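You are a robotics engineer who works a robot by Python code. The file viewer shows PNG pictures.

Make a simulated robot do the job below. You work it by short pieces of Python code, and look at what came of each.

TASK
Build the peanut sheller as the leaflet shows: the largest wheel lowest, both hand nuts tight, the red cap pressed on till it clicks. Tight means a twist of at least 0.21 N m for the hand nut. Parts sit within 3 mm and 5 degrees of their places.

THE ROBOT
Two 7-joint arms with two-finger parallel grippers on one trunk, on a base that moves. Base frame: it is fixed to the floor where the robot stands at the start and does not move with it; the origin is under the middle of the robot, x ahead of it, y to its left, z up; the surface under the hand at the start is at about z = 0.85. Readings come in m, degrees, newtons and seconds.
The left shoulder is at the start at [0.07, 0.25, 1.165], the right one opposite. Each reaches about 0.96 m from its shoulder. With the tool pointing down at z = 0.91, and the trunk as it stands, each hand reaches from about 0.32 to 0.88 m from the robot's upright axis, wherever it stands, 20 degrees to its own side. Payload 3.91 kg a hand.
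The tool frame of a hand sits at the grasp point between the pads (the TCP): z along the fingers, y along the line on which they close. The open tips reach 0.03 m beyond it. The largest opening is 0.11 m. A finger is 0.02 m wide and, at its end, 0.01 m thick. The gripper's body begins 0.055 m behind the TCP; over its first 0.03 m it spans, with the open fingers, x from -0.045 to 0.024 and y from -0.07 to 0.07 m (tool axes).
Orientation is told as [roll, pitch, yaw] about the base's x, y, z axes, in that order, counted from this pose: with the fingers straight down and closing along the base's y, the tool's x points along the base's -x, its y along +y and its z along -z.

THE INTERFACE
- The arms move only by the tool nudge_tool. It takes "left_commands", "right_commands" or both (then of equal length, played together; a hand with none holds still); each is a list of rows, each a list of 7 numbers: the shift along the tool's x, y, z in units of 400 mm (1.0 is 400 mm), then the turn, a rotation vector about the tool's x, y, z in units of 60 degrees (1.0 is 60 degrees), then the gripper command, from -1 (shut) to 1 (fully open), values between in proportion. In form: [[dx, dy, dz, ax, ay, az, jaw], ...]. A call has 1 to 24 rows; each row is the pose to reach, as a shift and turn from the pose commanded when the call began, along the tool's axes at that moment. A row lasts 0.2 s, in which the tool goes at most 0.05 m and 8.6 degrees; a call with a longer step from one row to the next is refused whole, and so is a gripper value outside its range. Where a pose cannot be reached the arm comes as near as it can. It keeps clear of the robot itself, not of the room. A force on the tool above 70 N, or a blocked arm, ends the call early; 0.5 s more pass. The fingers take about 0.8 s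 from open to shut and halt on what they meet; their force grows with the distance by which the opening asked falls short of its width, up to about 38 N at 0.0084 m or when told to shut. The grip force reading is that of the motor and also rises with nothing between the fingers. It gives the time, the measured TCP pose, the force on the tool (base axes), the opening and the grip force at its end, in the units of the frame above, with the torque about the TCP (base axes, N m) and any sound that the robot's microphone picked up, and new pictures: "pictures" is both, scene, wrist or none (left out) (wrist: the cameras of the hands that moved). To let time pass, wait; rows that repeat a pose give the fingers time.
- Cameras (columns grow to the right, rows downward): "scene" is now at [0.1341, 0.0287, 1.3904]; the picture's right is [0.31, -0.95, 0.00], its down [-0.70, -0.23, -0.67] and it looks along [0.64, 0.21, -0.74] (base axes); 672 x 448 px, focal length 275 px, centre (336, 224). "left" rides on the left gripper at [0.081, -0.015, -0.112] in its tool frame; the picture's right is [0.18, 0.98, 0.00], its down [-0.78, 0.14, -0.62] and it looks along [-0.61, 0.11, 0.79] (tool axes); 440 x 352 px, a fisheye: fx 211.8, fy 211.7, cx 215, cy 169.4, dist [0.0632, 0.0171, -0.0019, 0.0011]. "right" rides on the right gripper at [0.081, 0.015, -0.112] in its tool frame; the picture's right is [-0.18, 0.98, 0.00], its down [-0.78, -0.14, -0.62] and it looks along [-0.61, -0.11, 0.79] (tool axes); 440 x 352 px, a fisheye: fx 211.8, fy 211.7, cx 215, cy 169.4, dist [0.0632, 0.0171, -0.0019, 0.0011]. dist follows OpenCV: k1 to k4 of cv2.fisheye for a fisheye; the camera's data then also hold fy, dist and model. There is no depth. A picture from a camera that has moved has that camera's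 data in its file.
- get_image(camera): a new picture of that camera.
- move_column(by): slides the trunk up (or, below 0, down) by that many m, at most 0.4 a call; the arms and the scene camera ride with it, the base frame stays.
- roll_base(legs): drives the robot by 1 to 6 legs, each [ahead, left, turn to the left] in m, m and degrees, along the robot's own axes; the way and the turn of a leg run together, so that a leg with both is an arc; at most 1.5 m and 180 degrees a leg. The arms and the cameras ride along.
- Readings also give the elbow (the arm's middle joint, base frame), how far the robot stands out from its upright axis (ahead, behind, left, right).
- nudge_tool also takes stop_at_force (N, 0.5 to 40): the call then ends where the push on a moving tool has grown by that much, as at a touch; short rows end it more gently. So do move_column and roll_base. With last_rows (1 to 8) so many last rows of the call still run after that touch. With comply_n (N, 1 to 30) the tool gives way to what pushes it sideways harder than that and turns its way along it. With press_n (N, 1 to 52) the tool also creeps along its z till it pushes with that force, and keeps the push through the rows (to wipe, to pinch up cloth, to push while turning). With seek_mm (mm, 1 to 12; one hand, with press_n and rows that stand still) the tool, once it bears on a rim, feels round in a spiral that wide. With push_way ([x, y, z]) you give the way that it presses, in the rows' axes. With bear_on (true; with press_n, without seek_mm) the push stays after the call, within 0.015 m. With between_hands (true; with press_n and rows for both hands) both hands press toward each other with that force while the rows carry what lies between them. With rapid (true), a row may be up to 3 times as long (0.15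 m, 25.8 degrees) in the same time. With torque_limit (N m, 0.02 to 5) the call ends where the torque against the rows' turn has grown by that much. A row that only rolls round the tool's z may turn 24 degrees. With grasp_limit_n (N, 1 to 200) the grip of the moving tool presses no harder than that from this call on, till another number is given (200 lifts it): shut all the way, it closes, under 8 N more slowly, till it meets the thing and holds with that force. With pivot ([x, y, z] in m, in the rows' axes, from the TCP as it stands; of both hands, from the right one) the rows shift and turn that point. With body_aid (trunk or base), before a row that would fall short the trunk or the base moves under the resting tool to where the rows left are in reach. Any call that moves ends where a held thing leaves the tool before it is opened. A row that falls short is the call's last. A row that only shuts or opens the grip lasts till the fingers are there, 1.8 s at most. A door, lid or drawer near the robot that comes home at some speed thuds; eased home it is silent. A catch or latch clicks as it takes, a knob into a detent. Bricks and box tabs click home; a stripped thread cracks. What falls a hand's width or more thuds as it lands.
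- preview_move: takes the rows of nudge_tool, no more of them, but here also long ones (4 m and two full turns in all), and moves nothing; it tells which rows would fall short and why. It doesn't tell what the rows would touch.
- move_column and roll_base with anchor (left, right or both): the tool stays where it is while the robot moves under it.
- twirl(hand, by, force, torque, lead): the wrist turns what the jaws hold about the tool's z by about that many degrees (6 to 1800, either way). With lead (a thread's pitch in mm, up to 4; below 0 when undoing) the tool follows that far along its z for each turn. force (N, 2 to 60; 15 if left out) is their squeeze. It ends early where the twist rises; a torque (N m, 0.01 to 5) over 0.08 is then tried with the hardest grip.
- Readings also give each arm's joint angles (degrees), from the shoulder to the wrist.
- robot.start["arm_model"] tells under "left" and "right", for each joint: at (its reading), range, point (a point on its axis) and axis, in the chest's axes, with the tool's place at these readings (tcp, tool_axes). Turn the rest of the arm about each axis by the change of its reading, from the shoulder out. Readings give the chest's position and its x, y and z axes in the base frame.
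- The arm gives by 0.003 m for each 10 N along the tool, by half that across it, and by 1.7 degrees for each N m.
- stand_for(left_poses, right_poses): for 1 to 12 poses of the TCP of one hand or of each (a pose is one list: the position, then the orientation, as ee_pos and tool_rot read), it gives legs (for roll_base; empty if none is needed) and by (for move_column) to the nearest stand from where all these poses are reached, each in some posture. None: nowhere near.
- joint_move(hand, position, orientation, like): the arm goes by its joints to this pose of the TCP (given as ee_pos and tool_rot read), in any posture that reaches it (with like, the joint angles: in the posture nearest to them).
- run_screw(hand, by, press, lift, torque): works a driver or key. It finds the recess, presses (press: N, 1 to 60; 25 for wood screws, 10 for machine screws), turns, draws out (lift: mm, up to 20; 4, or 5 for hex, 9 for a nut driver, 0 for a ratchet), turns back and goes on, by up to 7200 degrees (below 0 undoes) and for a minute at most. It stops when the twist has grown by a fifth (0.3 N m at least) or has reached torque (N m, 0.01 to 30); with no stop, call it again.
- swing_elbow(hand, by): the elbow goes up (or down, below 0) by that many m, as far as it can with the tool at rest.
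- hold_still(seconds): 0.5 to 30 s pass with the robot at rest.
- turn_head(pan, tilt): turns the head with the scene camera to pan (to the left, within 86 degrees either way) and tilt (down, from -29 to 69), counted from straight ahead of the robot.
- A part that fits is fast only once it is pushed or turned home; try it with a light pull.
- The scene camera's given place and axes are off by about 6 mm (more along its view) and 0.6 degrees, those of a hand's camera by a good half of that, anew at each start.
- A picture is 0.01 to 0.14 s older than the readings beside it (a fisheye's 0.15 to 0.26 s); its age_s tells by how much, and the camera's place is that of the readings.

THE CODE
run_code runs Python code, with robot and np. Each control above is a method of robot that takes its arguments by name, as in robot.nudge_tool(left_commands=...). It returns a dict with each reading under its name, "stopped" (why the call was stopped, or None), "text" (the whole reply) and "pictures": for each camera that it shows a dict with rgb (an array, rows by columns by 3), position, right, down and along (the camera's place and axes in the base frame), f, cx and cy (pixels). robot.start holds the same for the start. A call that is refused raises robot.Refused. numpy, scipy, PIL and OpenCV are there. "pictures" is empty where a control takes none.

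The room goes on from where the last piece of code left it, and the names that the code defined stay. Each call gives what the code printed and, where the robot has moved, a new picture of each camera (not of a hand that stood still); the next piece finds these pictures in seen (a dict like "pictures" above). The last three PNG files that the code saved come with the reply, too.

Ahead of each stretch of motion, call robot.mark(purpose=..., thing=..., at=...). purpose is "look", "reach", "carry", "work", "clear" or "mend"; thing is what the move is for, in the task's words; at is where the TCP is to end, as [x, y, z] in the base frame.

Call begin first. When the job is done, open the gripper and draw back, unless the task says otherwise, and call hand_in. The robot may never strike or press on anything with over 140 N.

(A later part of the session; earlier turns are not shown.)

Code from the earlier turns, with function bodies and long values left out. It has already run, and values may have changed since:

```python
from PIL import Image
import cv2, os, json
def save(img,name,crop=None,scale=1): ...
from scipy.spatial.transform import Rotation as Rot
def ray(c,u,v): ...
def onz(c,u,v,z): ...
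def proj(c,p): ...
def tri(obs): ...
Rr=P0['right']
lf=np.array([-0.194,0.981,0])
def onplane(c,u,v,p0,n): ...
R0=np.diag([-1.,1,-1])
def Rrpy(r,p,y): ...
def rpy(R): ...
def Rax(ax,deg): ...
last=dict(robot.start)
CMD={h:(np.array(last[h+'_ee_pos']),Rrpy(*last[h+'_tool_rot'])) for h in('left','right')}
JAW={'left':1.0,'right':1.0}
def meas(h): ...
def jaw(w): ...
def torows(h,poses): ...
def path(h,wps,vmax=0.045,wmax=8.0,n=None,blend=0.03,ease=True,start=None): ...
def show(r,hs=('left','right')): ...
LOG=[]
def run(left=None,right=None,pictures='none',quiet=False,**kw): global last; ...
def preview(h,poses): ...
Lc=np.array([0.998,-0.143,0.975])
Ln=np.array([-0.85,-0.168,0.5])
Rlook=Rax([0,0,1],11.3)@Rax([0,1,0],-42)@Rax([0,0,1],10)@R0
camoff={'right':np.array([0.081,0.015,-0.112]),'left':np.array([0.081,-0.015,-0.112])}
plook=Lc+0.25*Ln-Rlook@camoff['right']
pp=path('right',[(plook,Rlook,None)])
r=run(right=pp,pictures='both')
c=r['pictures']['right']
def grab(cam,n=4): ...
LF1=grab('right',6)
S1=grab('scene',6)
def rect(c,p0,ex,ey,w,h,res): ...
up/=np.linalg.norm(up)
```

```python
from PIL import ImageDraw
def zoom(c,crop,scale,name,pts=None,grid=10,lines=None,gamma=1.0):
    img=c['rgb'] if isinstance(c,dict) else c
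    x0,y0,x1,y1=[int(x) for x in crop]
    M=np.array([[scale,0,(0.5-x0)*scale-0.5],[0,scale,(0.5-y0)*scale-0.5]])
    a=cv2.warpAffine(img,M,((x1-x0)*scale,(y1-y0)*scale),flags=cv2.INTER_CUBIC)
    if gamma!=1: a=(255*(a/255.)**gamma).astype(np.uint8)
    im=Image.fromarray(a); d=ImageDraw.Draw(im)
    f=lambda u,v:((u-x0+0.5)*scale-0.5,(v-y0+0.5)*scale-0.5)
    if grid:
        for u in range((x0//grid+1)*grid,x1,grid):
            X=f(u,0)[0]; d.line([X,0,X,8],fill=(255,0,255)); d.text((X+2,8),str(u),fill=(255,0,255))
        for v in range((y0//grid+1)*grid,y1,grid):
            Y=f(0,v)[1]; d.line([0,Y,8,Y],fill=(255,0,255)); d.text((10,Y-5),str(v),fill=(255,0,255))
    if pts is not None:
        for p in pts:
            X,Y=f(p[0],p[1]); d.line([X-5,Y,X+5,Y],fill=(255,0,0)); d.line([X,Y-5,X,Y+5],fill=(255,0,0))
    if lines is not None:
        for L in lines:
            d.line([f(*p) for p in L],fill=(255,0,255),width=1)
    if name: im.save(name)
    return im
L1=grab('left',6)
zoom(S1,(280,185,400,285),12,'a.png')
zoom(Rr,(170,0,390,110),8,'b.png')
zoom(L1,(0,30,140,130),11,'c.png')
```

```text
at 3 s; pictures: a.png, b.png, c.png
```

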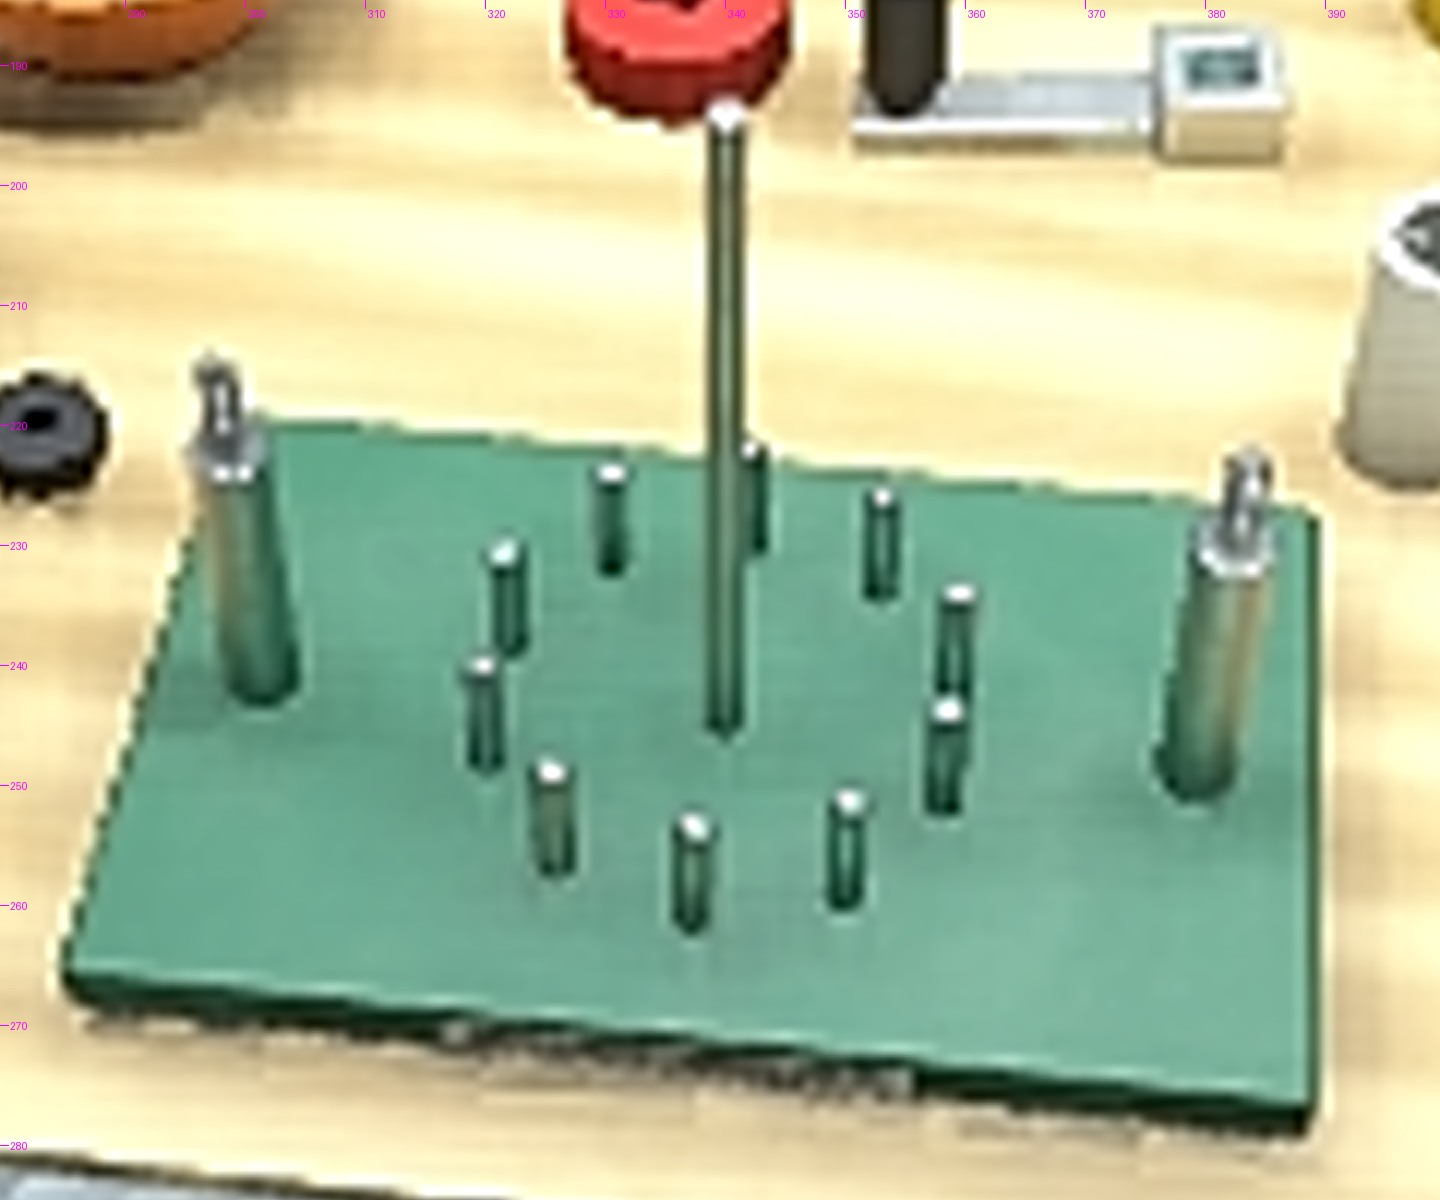

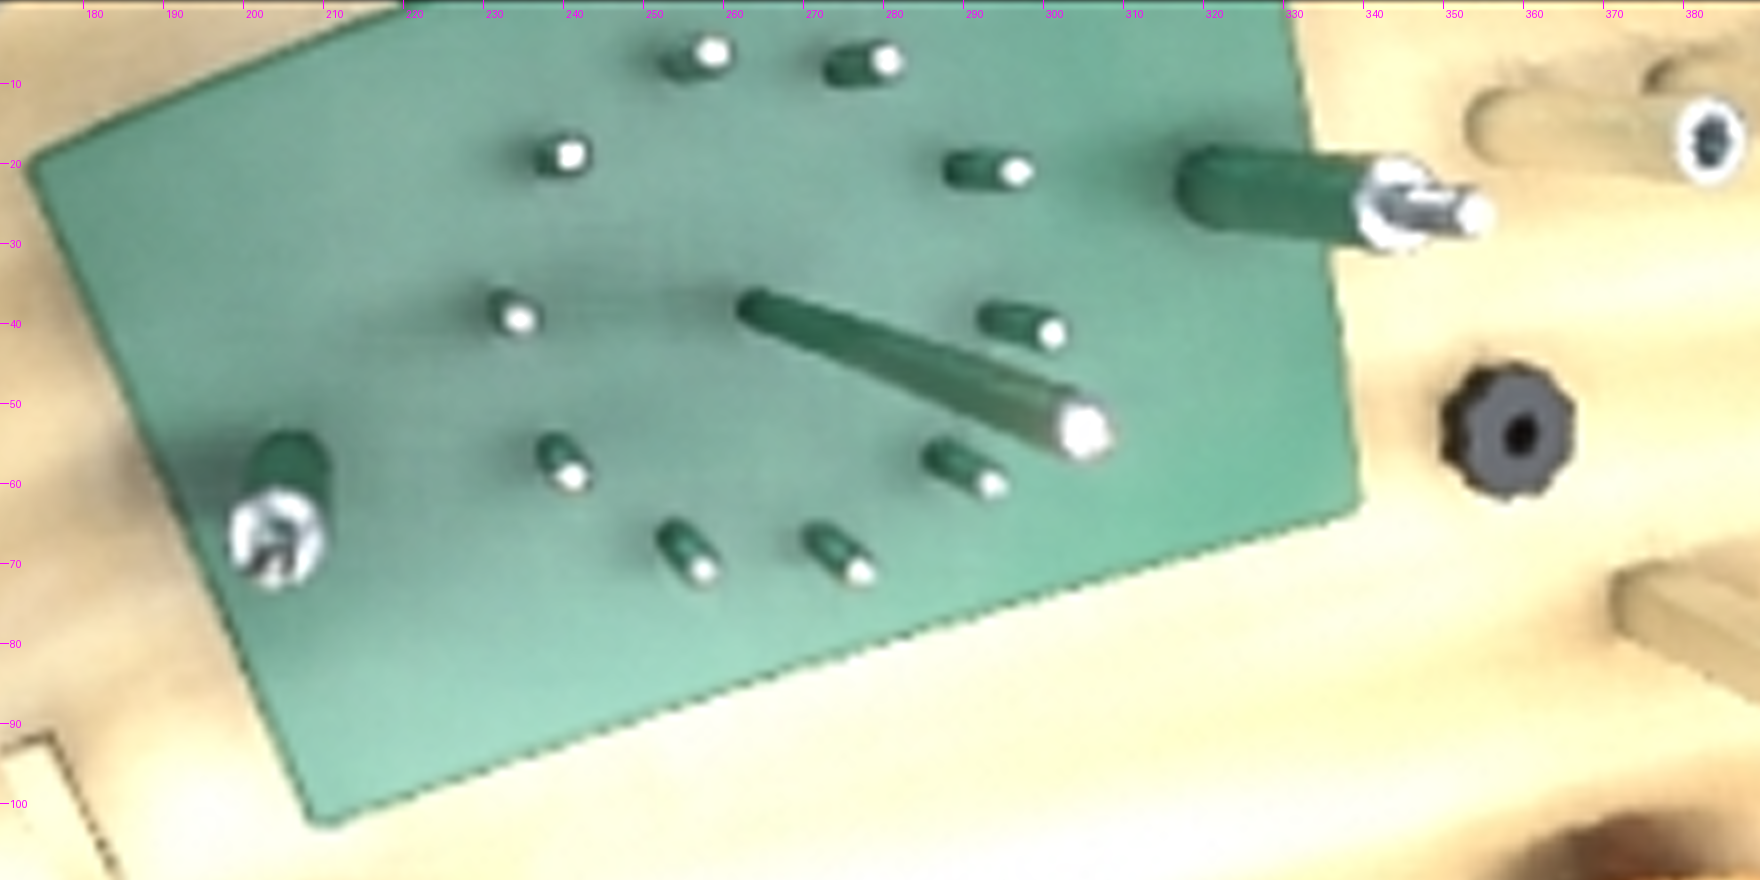

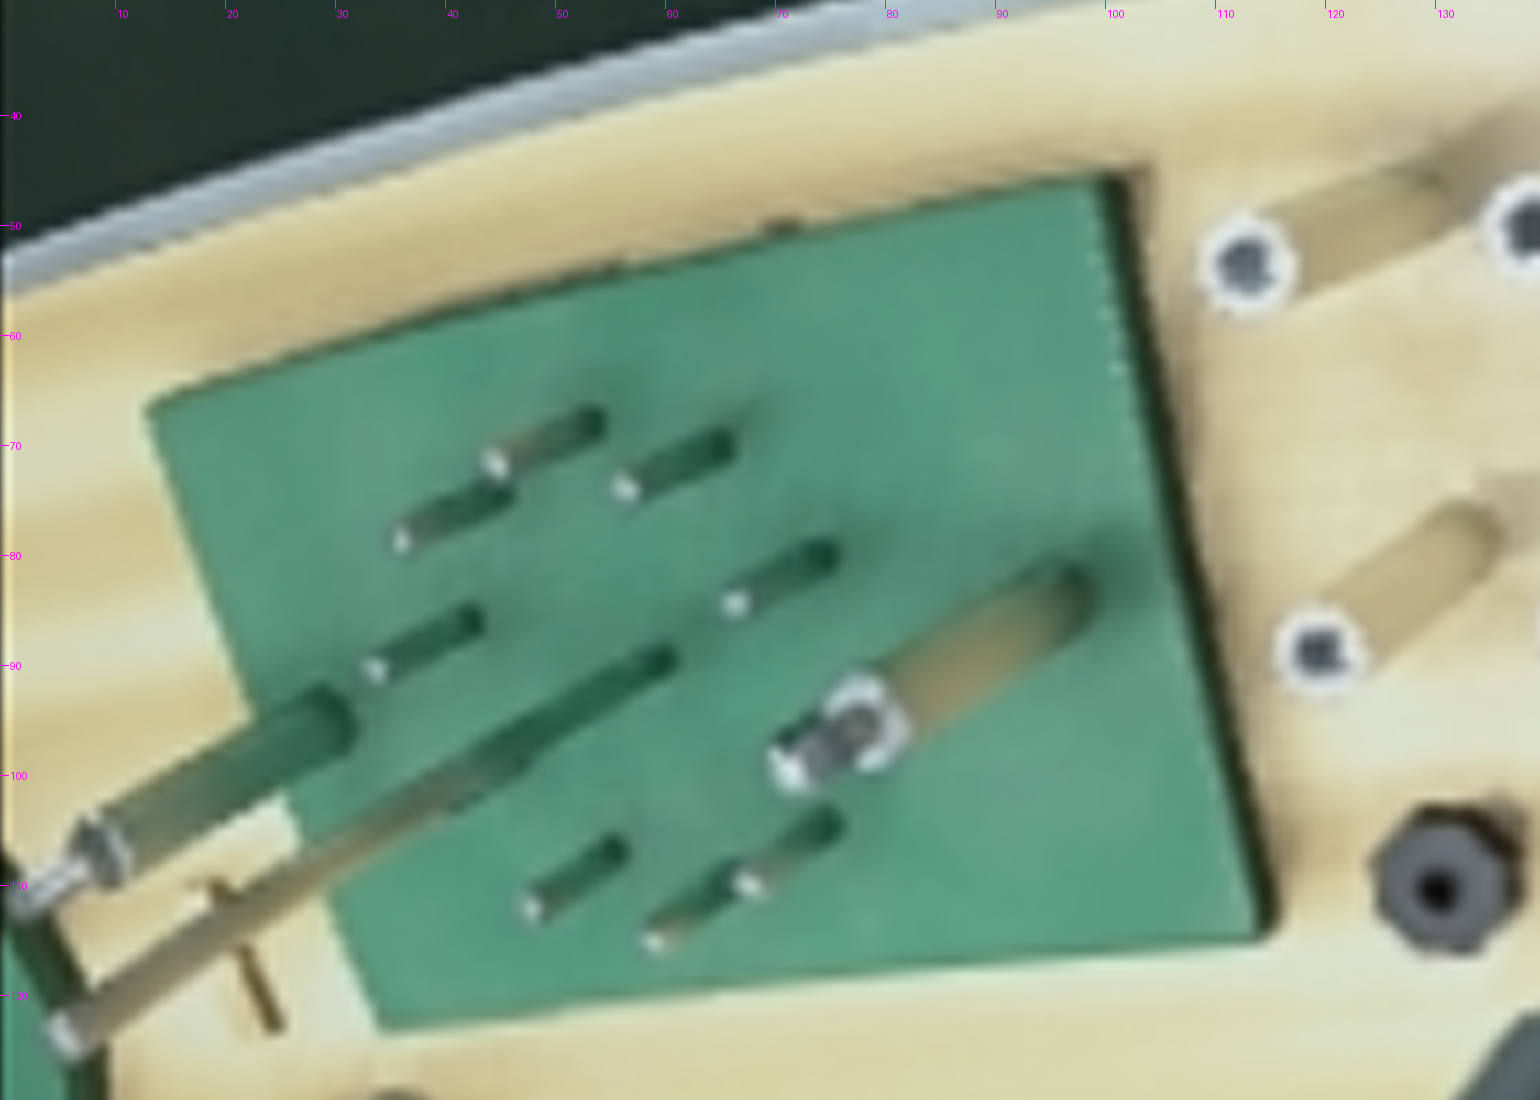

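```python
from scipy.optimize import least_squares
CORR={'scene':np.zeros(6),'left':np.zeros(6),'right':np.zeros(6)}
def fix(c,name,x=None):
    x=CORR[name] if x is None else x
    Rc=np.stack([c['right'],c['down'],c['along']],1)
    U,_,Vt=np.linalg.svd(Rc); Rc=U@Vt
    R2=Rc@Rot.from_rotvec(x[3:]).as_matrix()
    d=dict(c); d['position']=c['position']+Rc@x[:3]; d['right'],d['down'],d['along']=R2.T
    return d
def unz(crop,scale,X,Y): return ((X+0.5)/scale-0.5+crop[0],(Y+0.5)/scale-0.5+crop[1])
IM={'S1':('scene',S1),'R0':('right',Rr),'L1':('left',L1)}
OBS=[]
def add(im,crop,scale,d,sig=0.4):
    for k,(X,Y) in d.items(): OBS.append((im,k,*unz(crop,scale,X,Y),sig))
add('S1',(280,185),12,dict(p1=(611,472),p2=(505,552),p3=(483,665),p4=(551,772),p5=(694,825),p6=(850,800),p7=(947,710),p8=(958,593),p9=(882,496),pin=(725,114),pinb=(724,727),shL=(228,455),stL=(213,365),shR=(1236,552),stR=(1247,462),cNL=(63,965),cNR=(1315,1105),cFR=(1320,513)),0.5)
add('R0',(170,0),8,dict(p3=(1016,171),p2=(1052,333),p1=(991,483),p0=(860,571),p9=(703,569),p8=(572,475),p7=(519,319),p6=(571,155),p5=(713,52),p4=(886,60),pin=(1084,431),pinb=(753,307),shL=(1395,205),stL=(1474,213),shR=(277,537),cNR=(27,165),cFR=(315,830),cFL=(1362,510)))
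add('L1',(0,30),11,dict(p5=(496,463),p4=(626,487),p3=(735,603),p1=(748,884),p0=(655,939),p9=(532,907),p7=(375,670),p6=(402,539),pin=(65,1033),pinb=(662,660),shL=(862,725),stL=(792,772),shR=(98,853),stR=(25,898),cNR=(145,408),cNL=(1095,177),cFL=(1258,938),cFR=(382,1033)))
MP=dict(x=0.53,y=0.148,yaw=0.2,zp=0.865,rr=0.047,zpeg=0.895,zpin=1.03,dp=0.1,zsh=0.94,zst=0.96,a=0.075,b=0.12)
def modelpts(m):
    c,s=np.cos(m['yaw']),np.sin(m['yaw'])
    W=lambda u,v,z:np.array([m['x']+c*u-s*v,m['y']+s*u+c*v,z])
    d={f'p{k}':W(m['rr']*np.cos(k*np.pi/5),m['rr']*np.sin(k*np.pi/5),m['zpeg']) for k in range(10)}
    d.update({f'b{k}':W(m['rr']*np.cos(k*np.pi/5),m['rr']*np.sin(k*np.pi/5),m['zp']) for k in range(10)})
    d.update(pin=W(0,0,m['zpin']),pinb=W(0,0,m['zp']),shL=W(0,m['dp'],m['zsh']),shR=W(0,-m['dp'],m['zsh']),stL=W(0,m['dp'],m['zst']),stR=W(0,-m['dp'],m['zst']),
      cNL=W(-m['a'],m['b'],m['zp']),cNR=W(-m['a'],-m['b'],m['zp']),cFL=W(m['a'],m['b'],m['zp']),cFR=W(m['a'],-m['b'],m['zp']))
    return d
FREE={}
EXTRA=[]
def BA(verbose=True,imsig=(0.0004,0.0012)):
    global MP,PT,IMC
    mk=list(MP); mp0=modelpts(MP)
    for o in OBS:
        if o[1] not in mp0 and o[1] not in FREE:
            ob=[(fix(IM[q[0]][1],IM[q[0]][0]),q[2],q[3]) for q in OBS if q[1]==o[1]]
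            FREE[o[1]]=tri(ob)[0] if len(ob)>1 else onz(*ob[0],0.87)
    fk=list(FREE); ik=list(IM)
    x0=np.concatenate([CORR['scene'],CORR['left'],CORR['right'],[MP[k] for k in mk],*[FREE[k] for k in fk],np.zeros(6*len(ik))])
    pri=np.array([.005,.005,.008,.01,.01,.01]+[.003,.003,.004,.006,.006,.006]*2)
    byim={i:[o for o in OBS if o[0]==i] for i in ik}
    def unpack(x):
        co=dict(scene=x[:6],left=x[6:12],right=x[12:18]); m=dict(zip(mk,x[18:18+len(mk)])); pts=modelpts(m)
        o=18+len(mk)
        for i,k in enumerate(fk): pts[k]=x[o+3*i:o+3*i+3]
        o+=3*len(fk); ic={k:x[o+6*i:o+6*i+6] for i,k in enumerate(ik)}
        return co,m,pts,ic
    def res(x):
        co,m,pts,ic=unpack(x); out=[x[:18]/pri]
        for i in ik:
            nm,c=IM[i]; out.append(ic[i]/np.repeat(imsig,3))
            if not byim[i]: continue
            cc=fix(c,nm,co[nm]+ic[i])
            uv=proj(cc,np.array([pts[o[1]] for o in byim[i]]))
            out.append(((uv-np.array([o[2:4] for o in byim[i]]))/np.array([o[4] for o in byim[i]])[:,None]).ravel())
        for f in EXTRA: out.append(np.atleast_1d(f(co,m,pts)).ravel())
        out.append(np.array([(pts[k][2]-0.88)/0.2 for k in fk]))
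        return np.concatenate(out)
    s=least_squares(res,x0,loss='soft_l1',f_scale=2,x_scale=0.003)
    co,MP,PT,IMC=unpack(s.x)
    for k in co: CORR[k]=co[k].copy()
    for k in fk: FREE[k]=PT[k].copy()
    sd=np.sqrt(np.diag(np.linalg.pinv(s.jac.T@s.jac)))
    if verbose:
        for i,k in enumerate(('scene','left','right')): print(k,CORR[k][:3]*1e3,np.degrees(CORR[k][3:]),'sd',np.round(sd[6*i:6*i+3]*1e3,1))
        print({k:(round(MP[k],4),round(sd[18+i],4)) for i,k in enumerate(mk)})
        for i in ik:
            if not byim[i]: continue
            cc=fix(IM[i][1],IM[i][0],CORR[IM[i][0]]+IMC[i]); e={o[1]:proj(cc,PT[o[1]])-o[2:4] for o in byim[i]}
            print(i,'rms %.2f'%np.sqrt(np.mean([v@v for v in e.values()])),'dev',np.round(IMC[i][:3]*1e3,1),np.round(np.degrees(IMC[i][3:]),2),{k:np.round(v,1).tolist() for k,v in e.items() if np.linalg.norm(v)>1.0})
BA()
zoom(S1,(165,150,315,280),10,'a.png')
zoom(L1,(100,30,250,200),8,'b.png')
```

```text
scene [ 4.383  -1.8038 -8.5274] [ 0.0496 -0.0235  0.4299] sd [3.8 3.6 4.7]
left [-0.5959 -2.0264 -0.6345] [ 0.0398 -0.0399  0.1735] sd [2.9 2.4 3. ]
right [2.8142 0.5478 1.4851] [-0.3181  0.3601  0.3219] sd [2.9 2.4 3.2]
{'x': (np.float64(0.5291), np.float64(0.0028)), 'y': (np.float64(0.1443), np.float64(0.0027)), 'yaw': (np.float64(0.1827), np.float64(0.0044)), 'zp': (np.float64(0.8666), np.float64(0.0053)), 'rr': (np.float64(0.0483), np.float64(0.0005)), 'zpeg': (np.float64(0.8979), np.float64(0.0049)), 'zpin': (np.float64(1.0325), np.float64(0.0036)), 'dp': (np.float64(0.0954), np.float64(0.001)), 'zsh': (np.float64(0.9378), np.float64(0.0045)), 'zst': (np.float64(0.9601), np.float64(0.0043)), 'a': (np.float64(0.0739), np.float64(0.0008)), 'b': (np.float64(0.1196), np.float64(0.0013))}
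S1 rms 0.34 dev [ 0. -0. -0.] [ 0.   -0.    0.01] {}
R0 rms 0.18 dev [0. 0. 0.] [-0.01  0.01  0.01] {}
L1 rms 0.31 dev [-0. -0. -0.] [ 0.   -0.    0.01] {}
at 3 s; pictures: a.png, b.png
```

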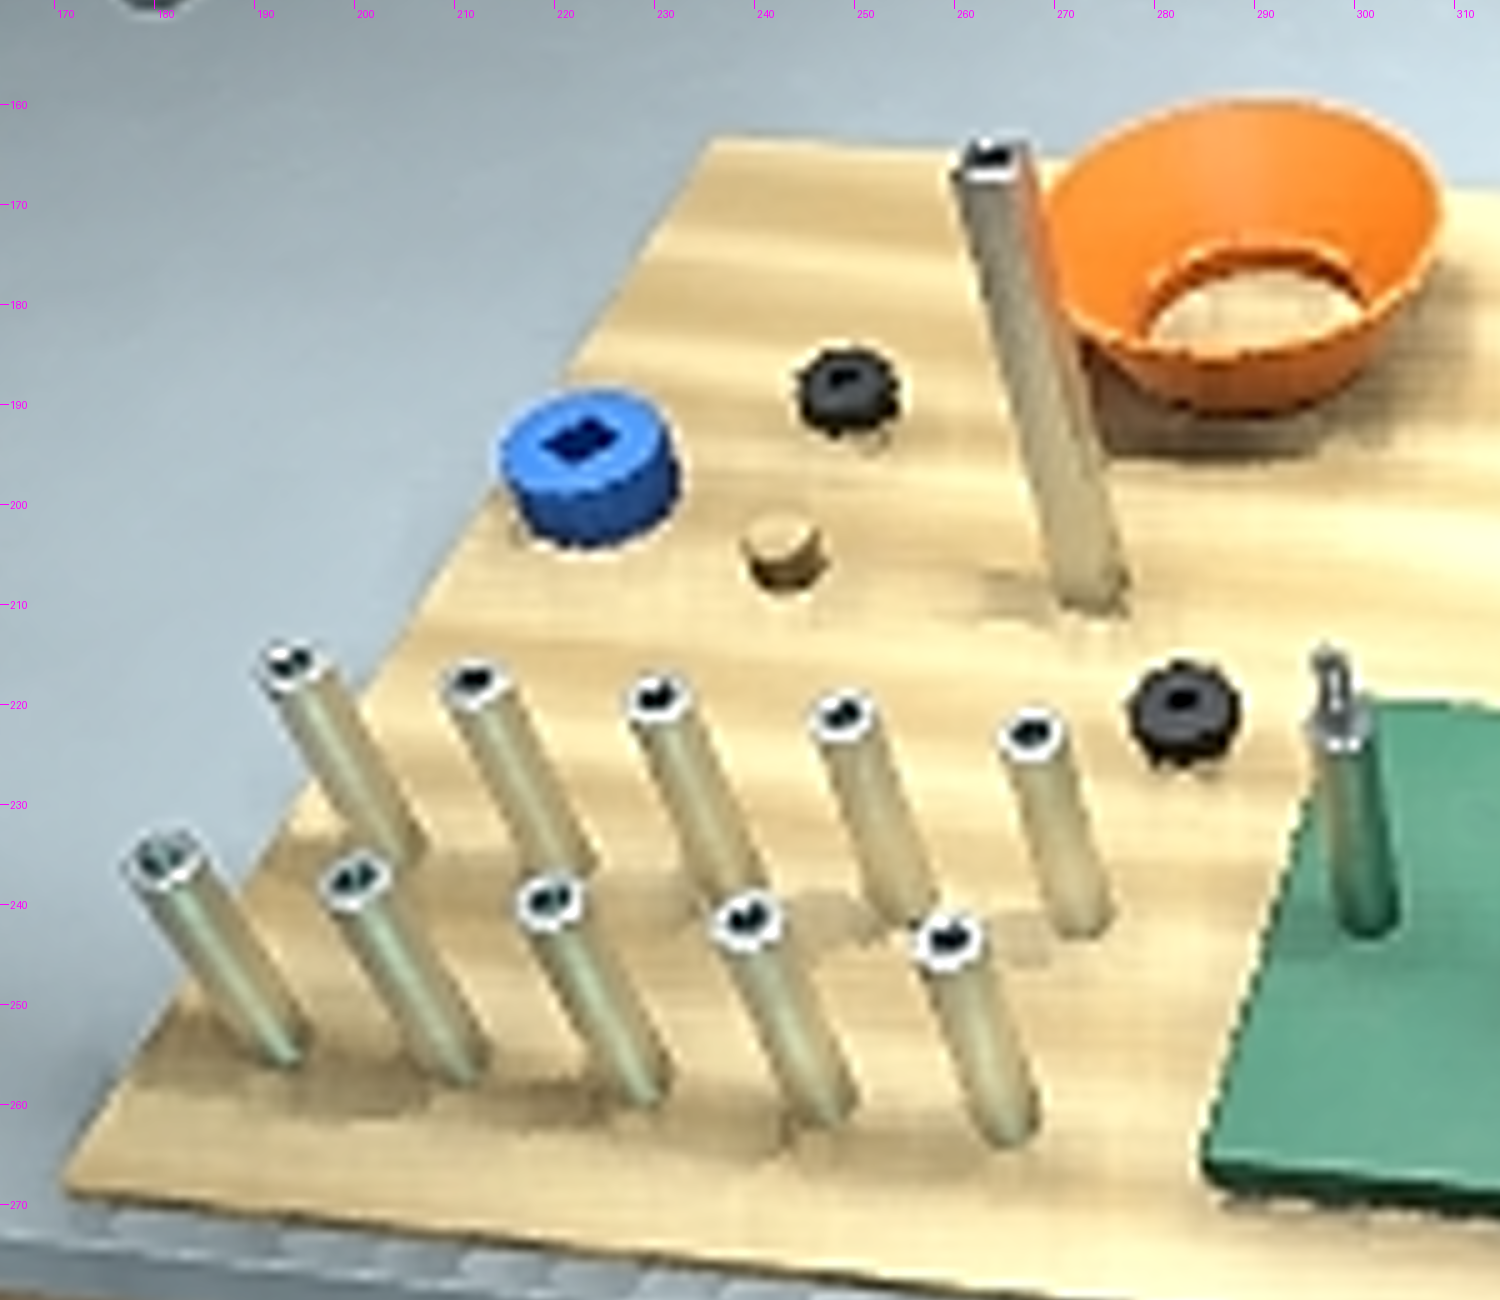

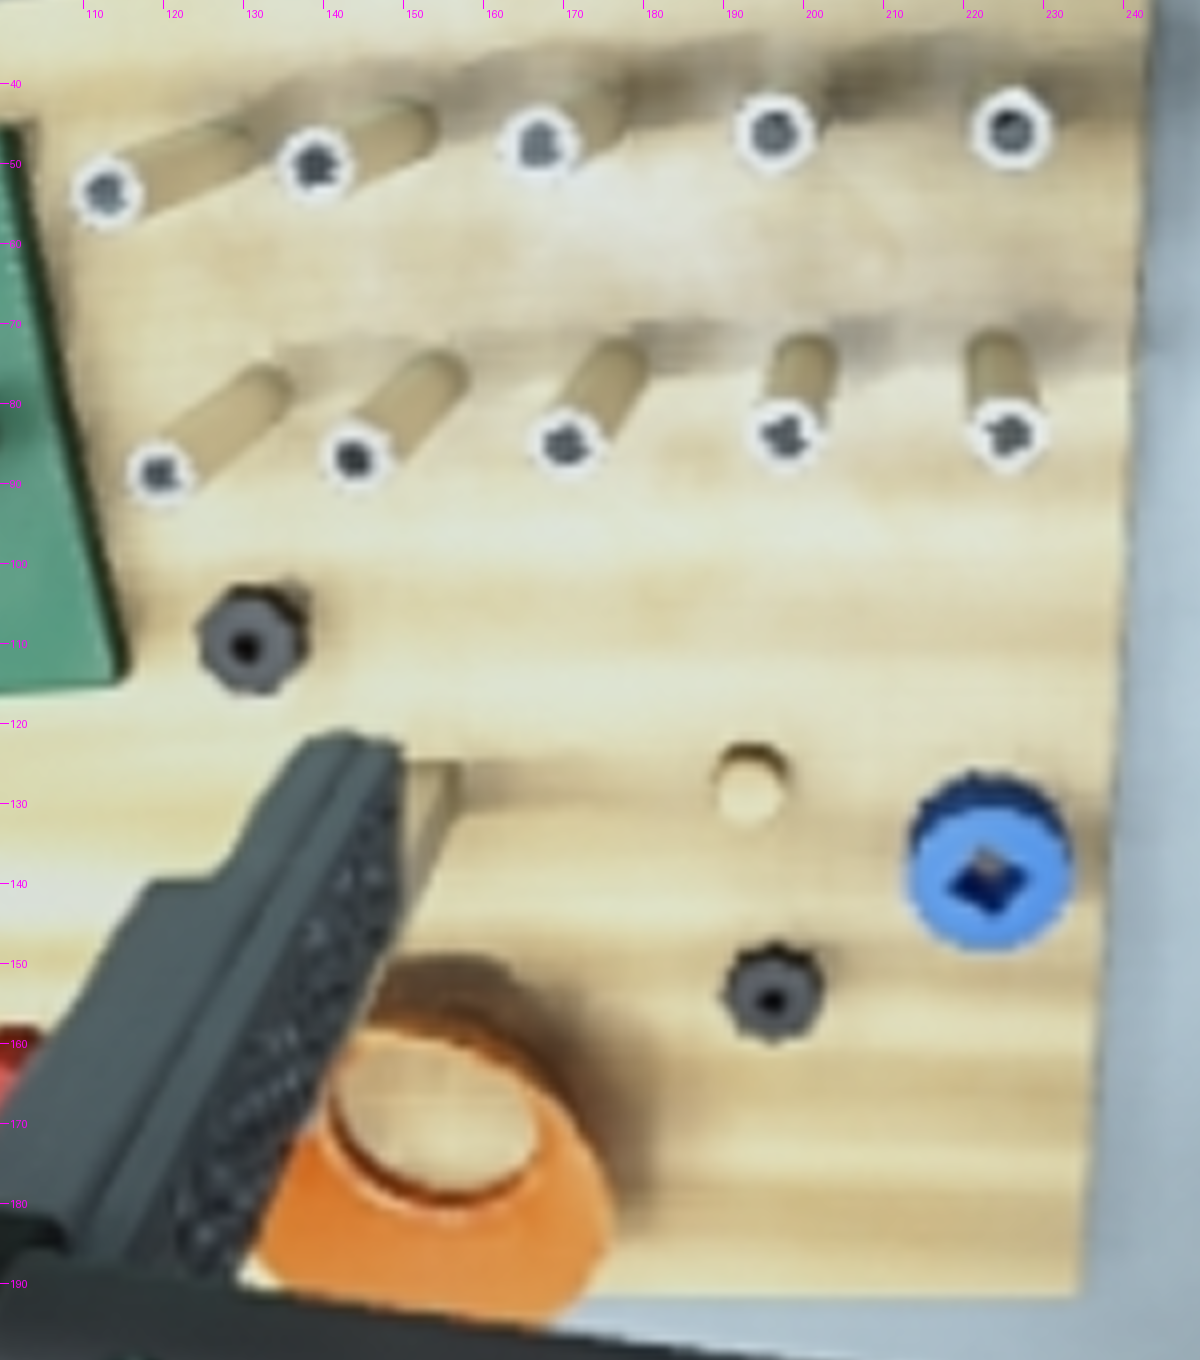

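```python
add('S1',(165,150),10,dict(rN0=(948,938),rN1=(746,918),rN2=(548,898),rN3=(353,879),rN4=(163,858),rF0=(1032,733),rF1=(841,715),rF2=(657,697),rF3=(473,679),rF4=(291,661),nutA=(1183,699),nutB=(844,376),blue=(580,438),shaft=(989,160),bFL=(711,135)),0.4)
add('L1',(100,30),8,dict(rN0=(107,191),rN1=(316,165),rN2=(538,145),rN3=(773,132),rN4=(1011,130),rF0=(160,473),rF1=(353,458),rF2=(565,444),rF3=(785,435),rF4=(1008,434),nutA=(246,647),nutB=(772,1000),blue=(987,880),bFL=(1080,1297)),0.3)
add('R0',(170,0),8,dict(rF0=(1709,141),nutA=(1521,433)))
zoom(S1,(320,160,530,315),8,'a.png')
zoom(Rr,(40,60,310,210),6,'b.png')
zoom(Rr,(330,0,440,170),8,'c.png')
```

```text
at 3 s; pictures: a.png, b.png, c.png
```

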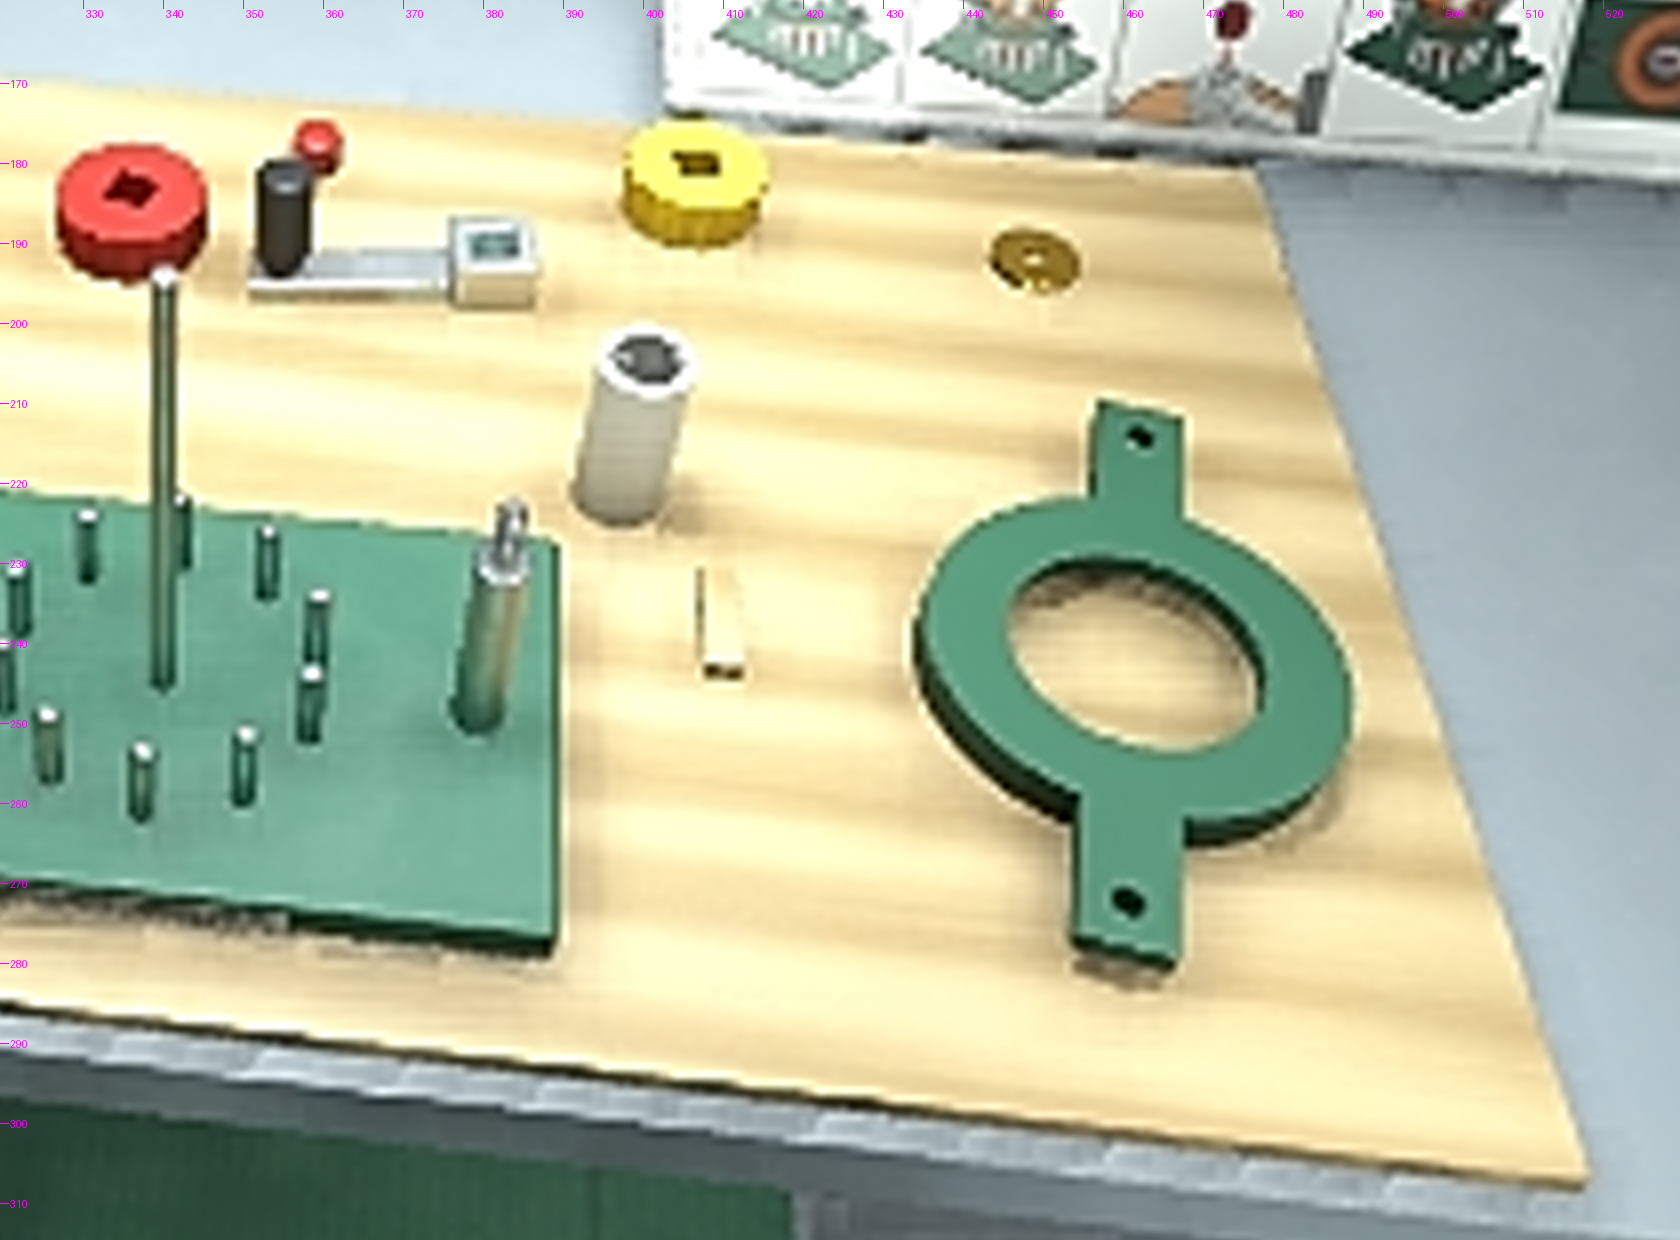

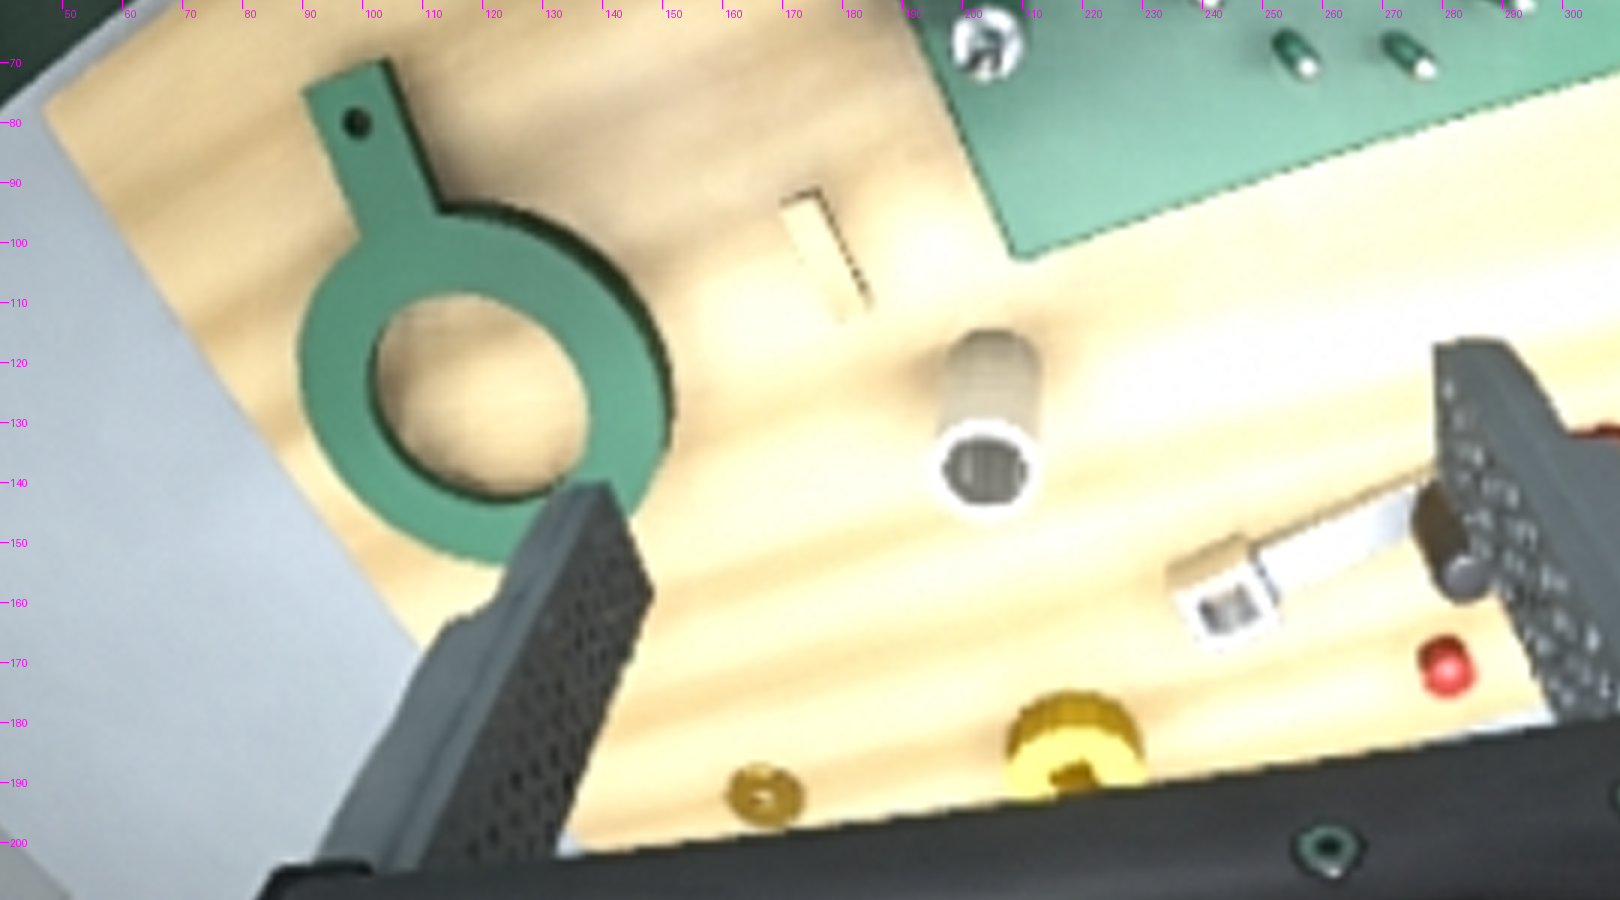

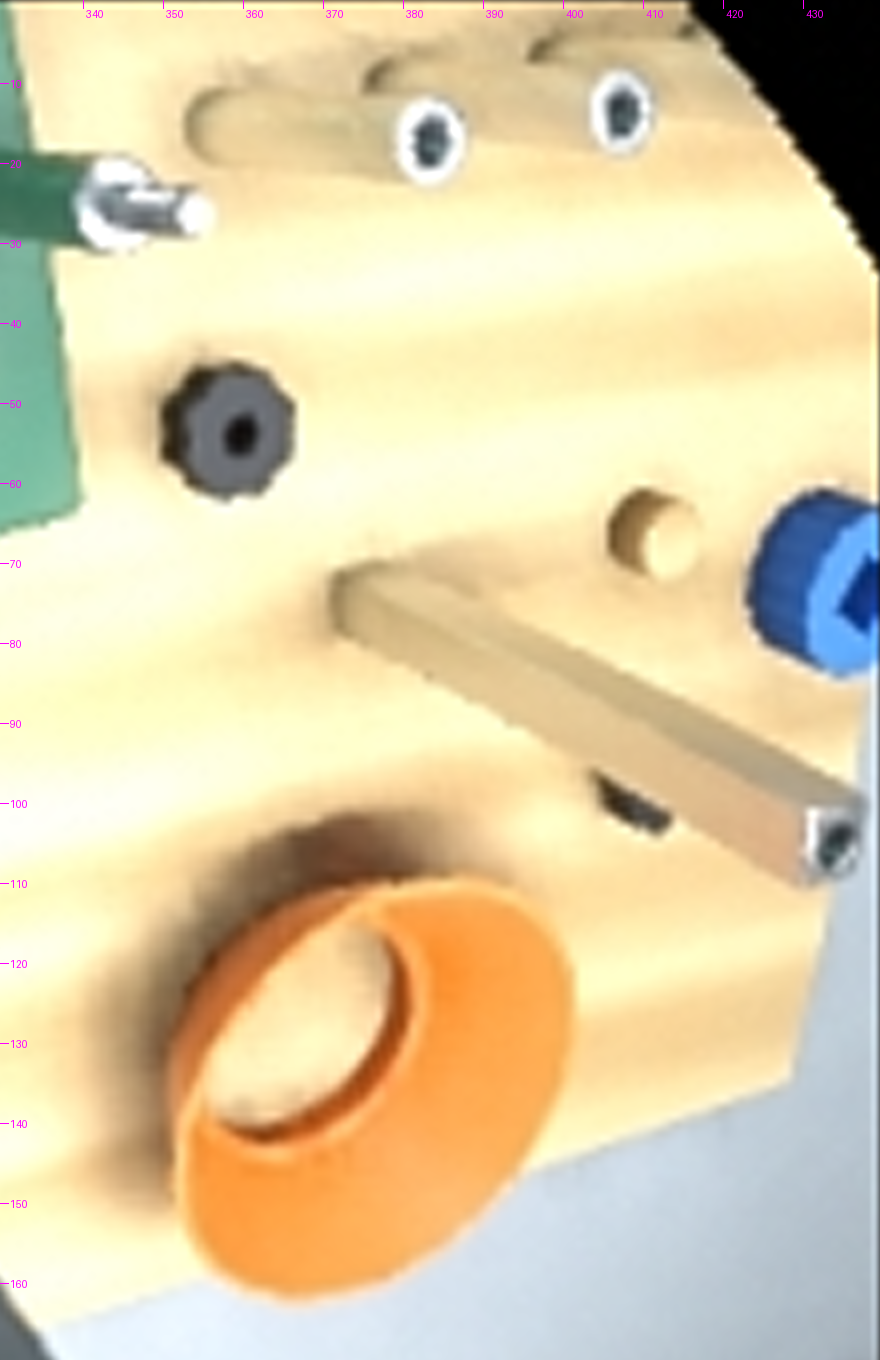

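```python
add('S1',(320,160),8,dict(ringN=(1128,901),ringF=(1139,436),sleeve=(646,359),crank=(495,244),knob=(285,174),cap=(318,136),yellow=(696,163),washer=(1035,259),red=(131,188),bNR=(1590,1180),bFR=(1255,170)),0.5)
add('R0',(40,60),6,dict(ringN=(357,123),sleeve=(986,471),crank=(1228,610),knob=(1467,577),cap=(1448,673),yellow=(1075,779),washer=(765,796),bNR=(42,112)),0.4)
add('R0',(330,0),8,dict(rF1=(621,112),shaft=(835,846),bFL=(791,1079)),0.4)
BA()
for k,v in FREE.items(): print(k,v)
def C(i): return fix(IM[i][1],IM[i][0],CORR[IM[i][0]]+IMC.get(i,0))
def top(c,p,w=0.08,res=0.0001,yaw=0,name=None,grid=0.01,h=None):
    """view from above: picture up = +x (turned by yaw), right = -y"""
    f=np.array([np.cos(np.radians(yaw)),np.sin(np.radians(yaw)),0]); l=np.array([-f[1],f[0],0]); h=h or w
    a=rect(c,p,-l,-f,w,h,res); im=Image.fromarray(a); d=ImageDraw.Draw(im); W,H=im.size
    if grid:
        for k in range(-30,31):
            for j in range(-30,31):
                X=W/2-.5+k*grid/res; Y=H/2-.5+j*grid/res; s=5 if k==0 and j==0 else 1.5
                d.line([X-s,Y,X+s,Y],fill=(255,0,255)); d.line([X,Y-s,X,Y+s],fill=(255,0,255))
    if name: im.save(name)
    return im
def mont(ims,name,cols=4):
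    w=max(i.size[0] for i in ims); h=max(i.size[1] for i in ims); rows=(len(ims)+cols-1)//cols
    M=Image.new('RGB',(w*min(cols,len(ims)),h*rows))
    for k,i in enumerate(ims): M.paste(i,((k%cols)*w,(k//cols)*h))
    M.save(name)
mont([top(C(i),PT[k],0.08,0.0002) for i,k in [('R0','washer'),('S1','washer'),('S1','red'),('S1','yellow'),('L1','blue'),('R0','sleeve'),('R0','crank'),('R0','nutA'),('L1','rN3'),('R0','pin'),('R0','p6'),('R0','shaft')]],'a.png')
```

```text
scene [ 4.1173 -2.3979 -9.4211] [-0.049   0.0008  0.4501] sd [3.1 3.1 4.4]
left [-0.4737 -2.214   0.1007] [ 0.0738 -0.0848  0.1787] sd [2.9 2.4 2.9]
right [2.4653 0.5263 1.1612] [-0.3467  0.4236  0.2625] sd [2.7 2.3 3. ]
{'x': (np.float64(0.529), np.float64(0.0028)), 'y': (np.float64(0.1443), np.float64(0.0025)), 'yaw': (np.float64(0.1835), np.float64(0.0043)), 'zp': (np.float64(0.8662), np.float64(0.0048)), 'rr': (np.float64(0.0483), np.float64(0.0005)), 'zpeg': (np.float64(0.8975), np.float64(0.0045)), 'zpin': (np.float64(1.0322), np.float64(0.0035)), 'dp': (np.float64(0.0956), np.float64(0.001)), 'zsh': (np.float64(0.9374), np.float64(0.0042)), 'zst': (np.float64(0.9597), np.float64(0.004)), 'a': (np.float64(0.074), np.float64(0.0008)), 'b': (np.float64(0.1198), np.float64(0.0012))}
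S1 rms 0.26 dev [ 0. -0. -0.] [-0.    0.    0.01] {}
R0 rms 0.15 dev [0. 0. 0.] [-0.01  0.01  0.01] {}
L1 rms 0.24 dev [-0. -0.  0.] [ 0.   -0.    0.01] {}
rN0 [0.4381 0.303  0.9214]
rN1 [0.4297 0.3487 0.9214]
rN2 [0.4213 0.3941 0.9216]
rN3 [0.4128 0.4398 0.9212]
rN4 [0.4047 0.4853 0.921 ]
rF0 [0.4996 0.314  0.9209]
rF1 [0.4912 0.3592 0.9217]
rF2 [0.4829 0.4052 0.9214]
rF3 [0.4744 0.451  0.9214]
rF4 [0.4662 0.4968 0.9215]
nutA [0.564  0.3141 0.8674]
nutB [0.653  0.4672 0.8681]
blue [0.5988 0.5197 0.8755]
shaft [0.6067 0.3645 1.001 ]
bFL [0.7672 0.5871 0.8524]
ringN [ 0.5366 -0.1379  0.8676]
ringF [ 0.7149 -0.1346  0.88  ]
sleeve [0.6621 0.0252 0.9169]
crank [0.7534 0.0873 0.8735]
knob [0.7301 0.1607 0.9054]
cap [0.7978 0.1645 0.871 ]
yellow [0.8176 0.0243 0.8772]
washer [ 0.8253 -0.1032  0.8561]
red [0.7362 0.2211 0.88  ]
bNR [ 0.4983 -0.2616  0.8487]
bFR [ 0.8718 -0.1734  0.88  ]
at 3 s; pictures: a.png
```

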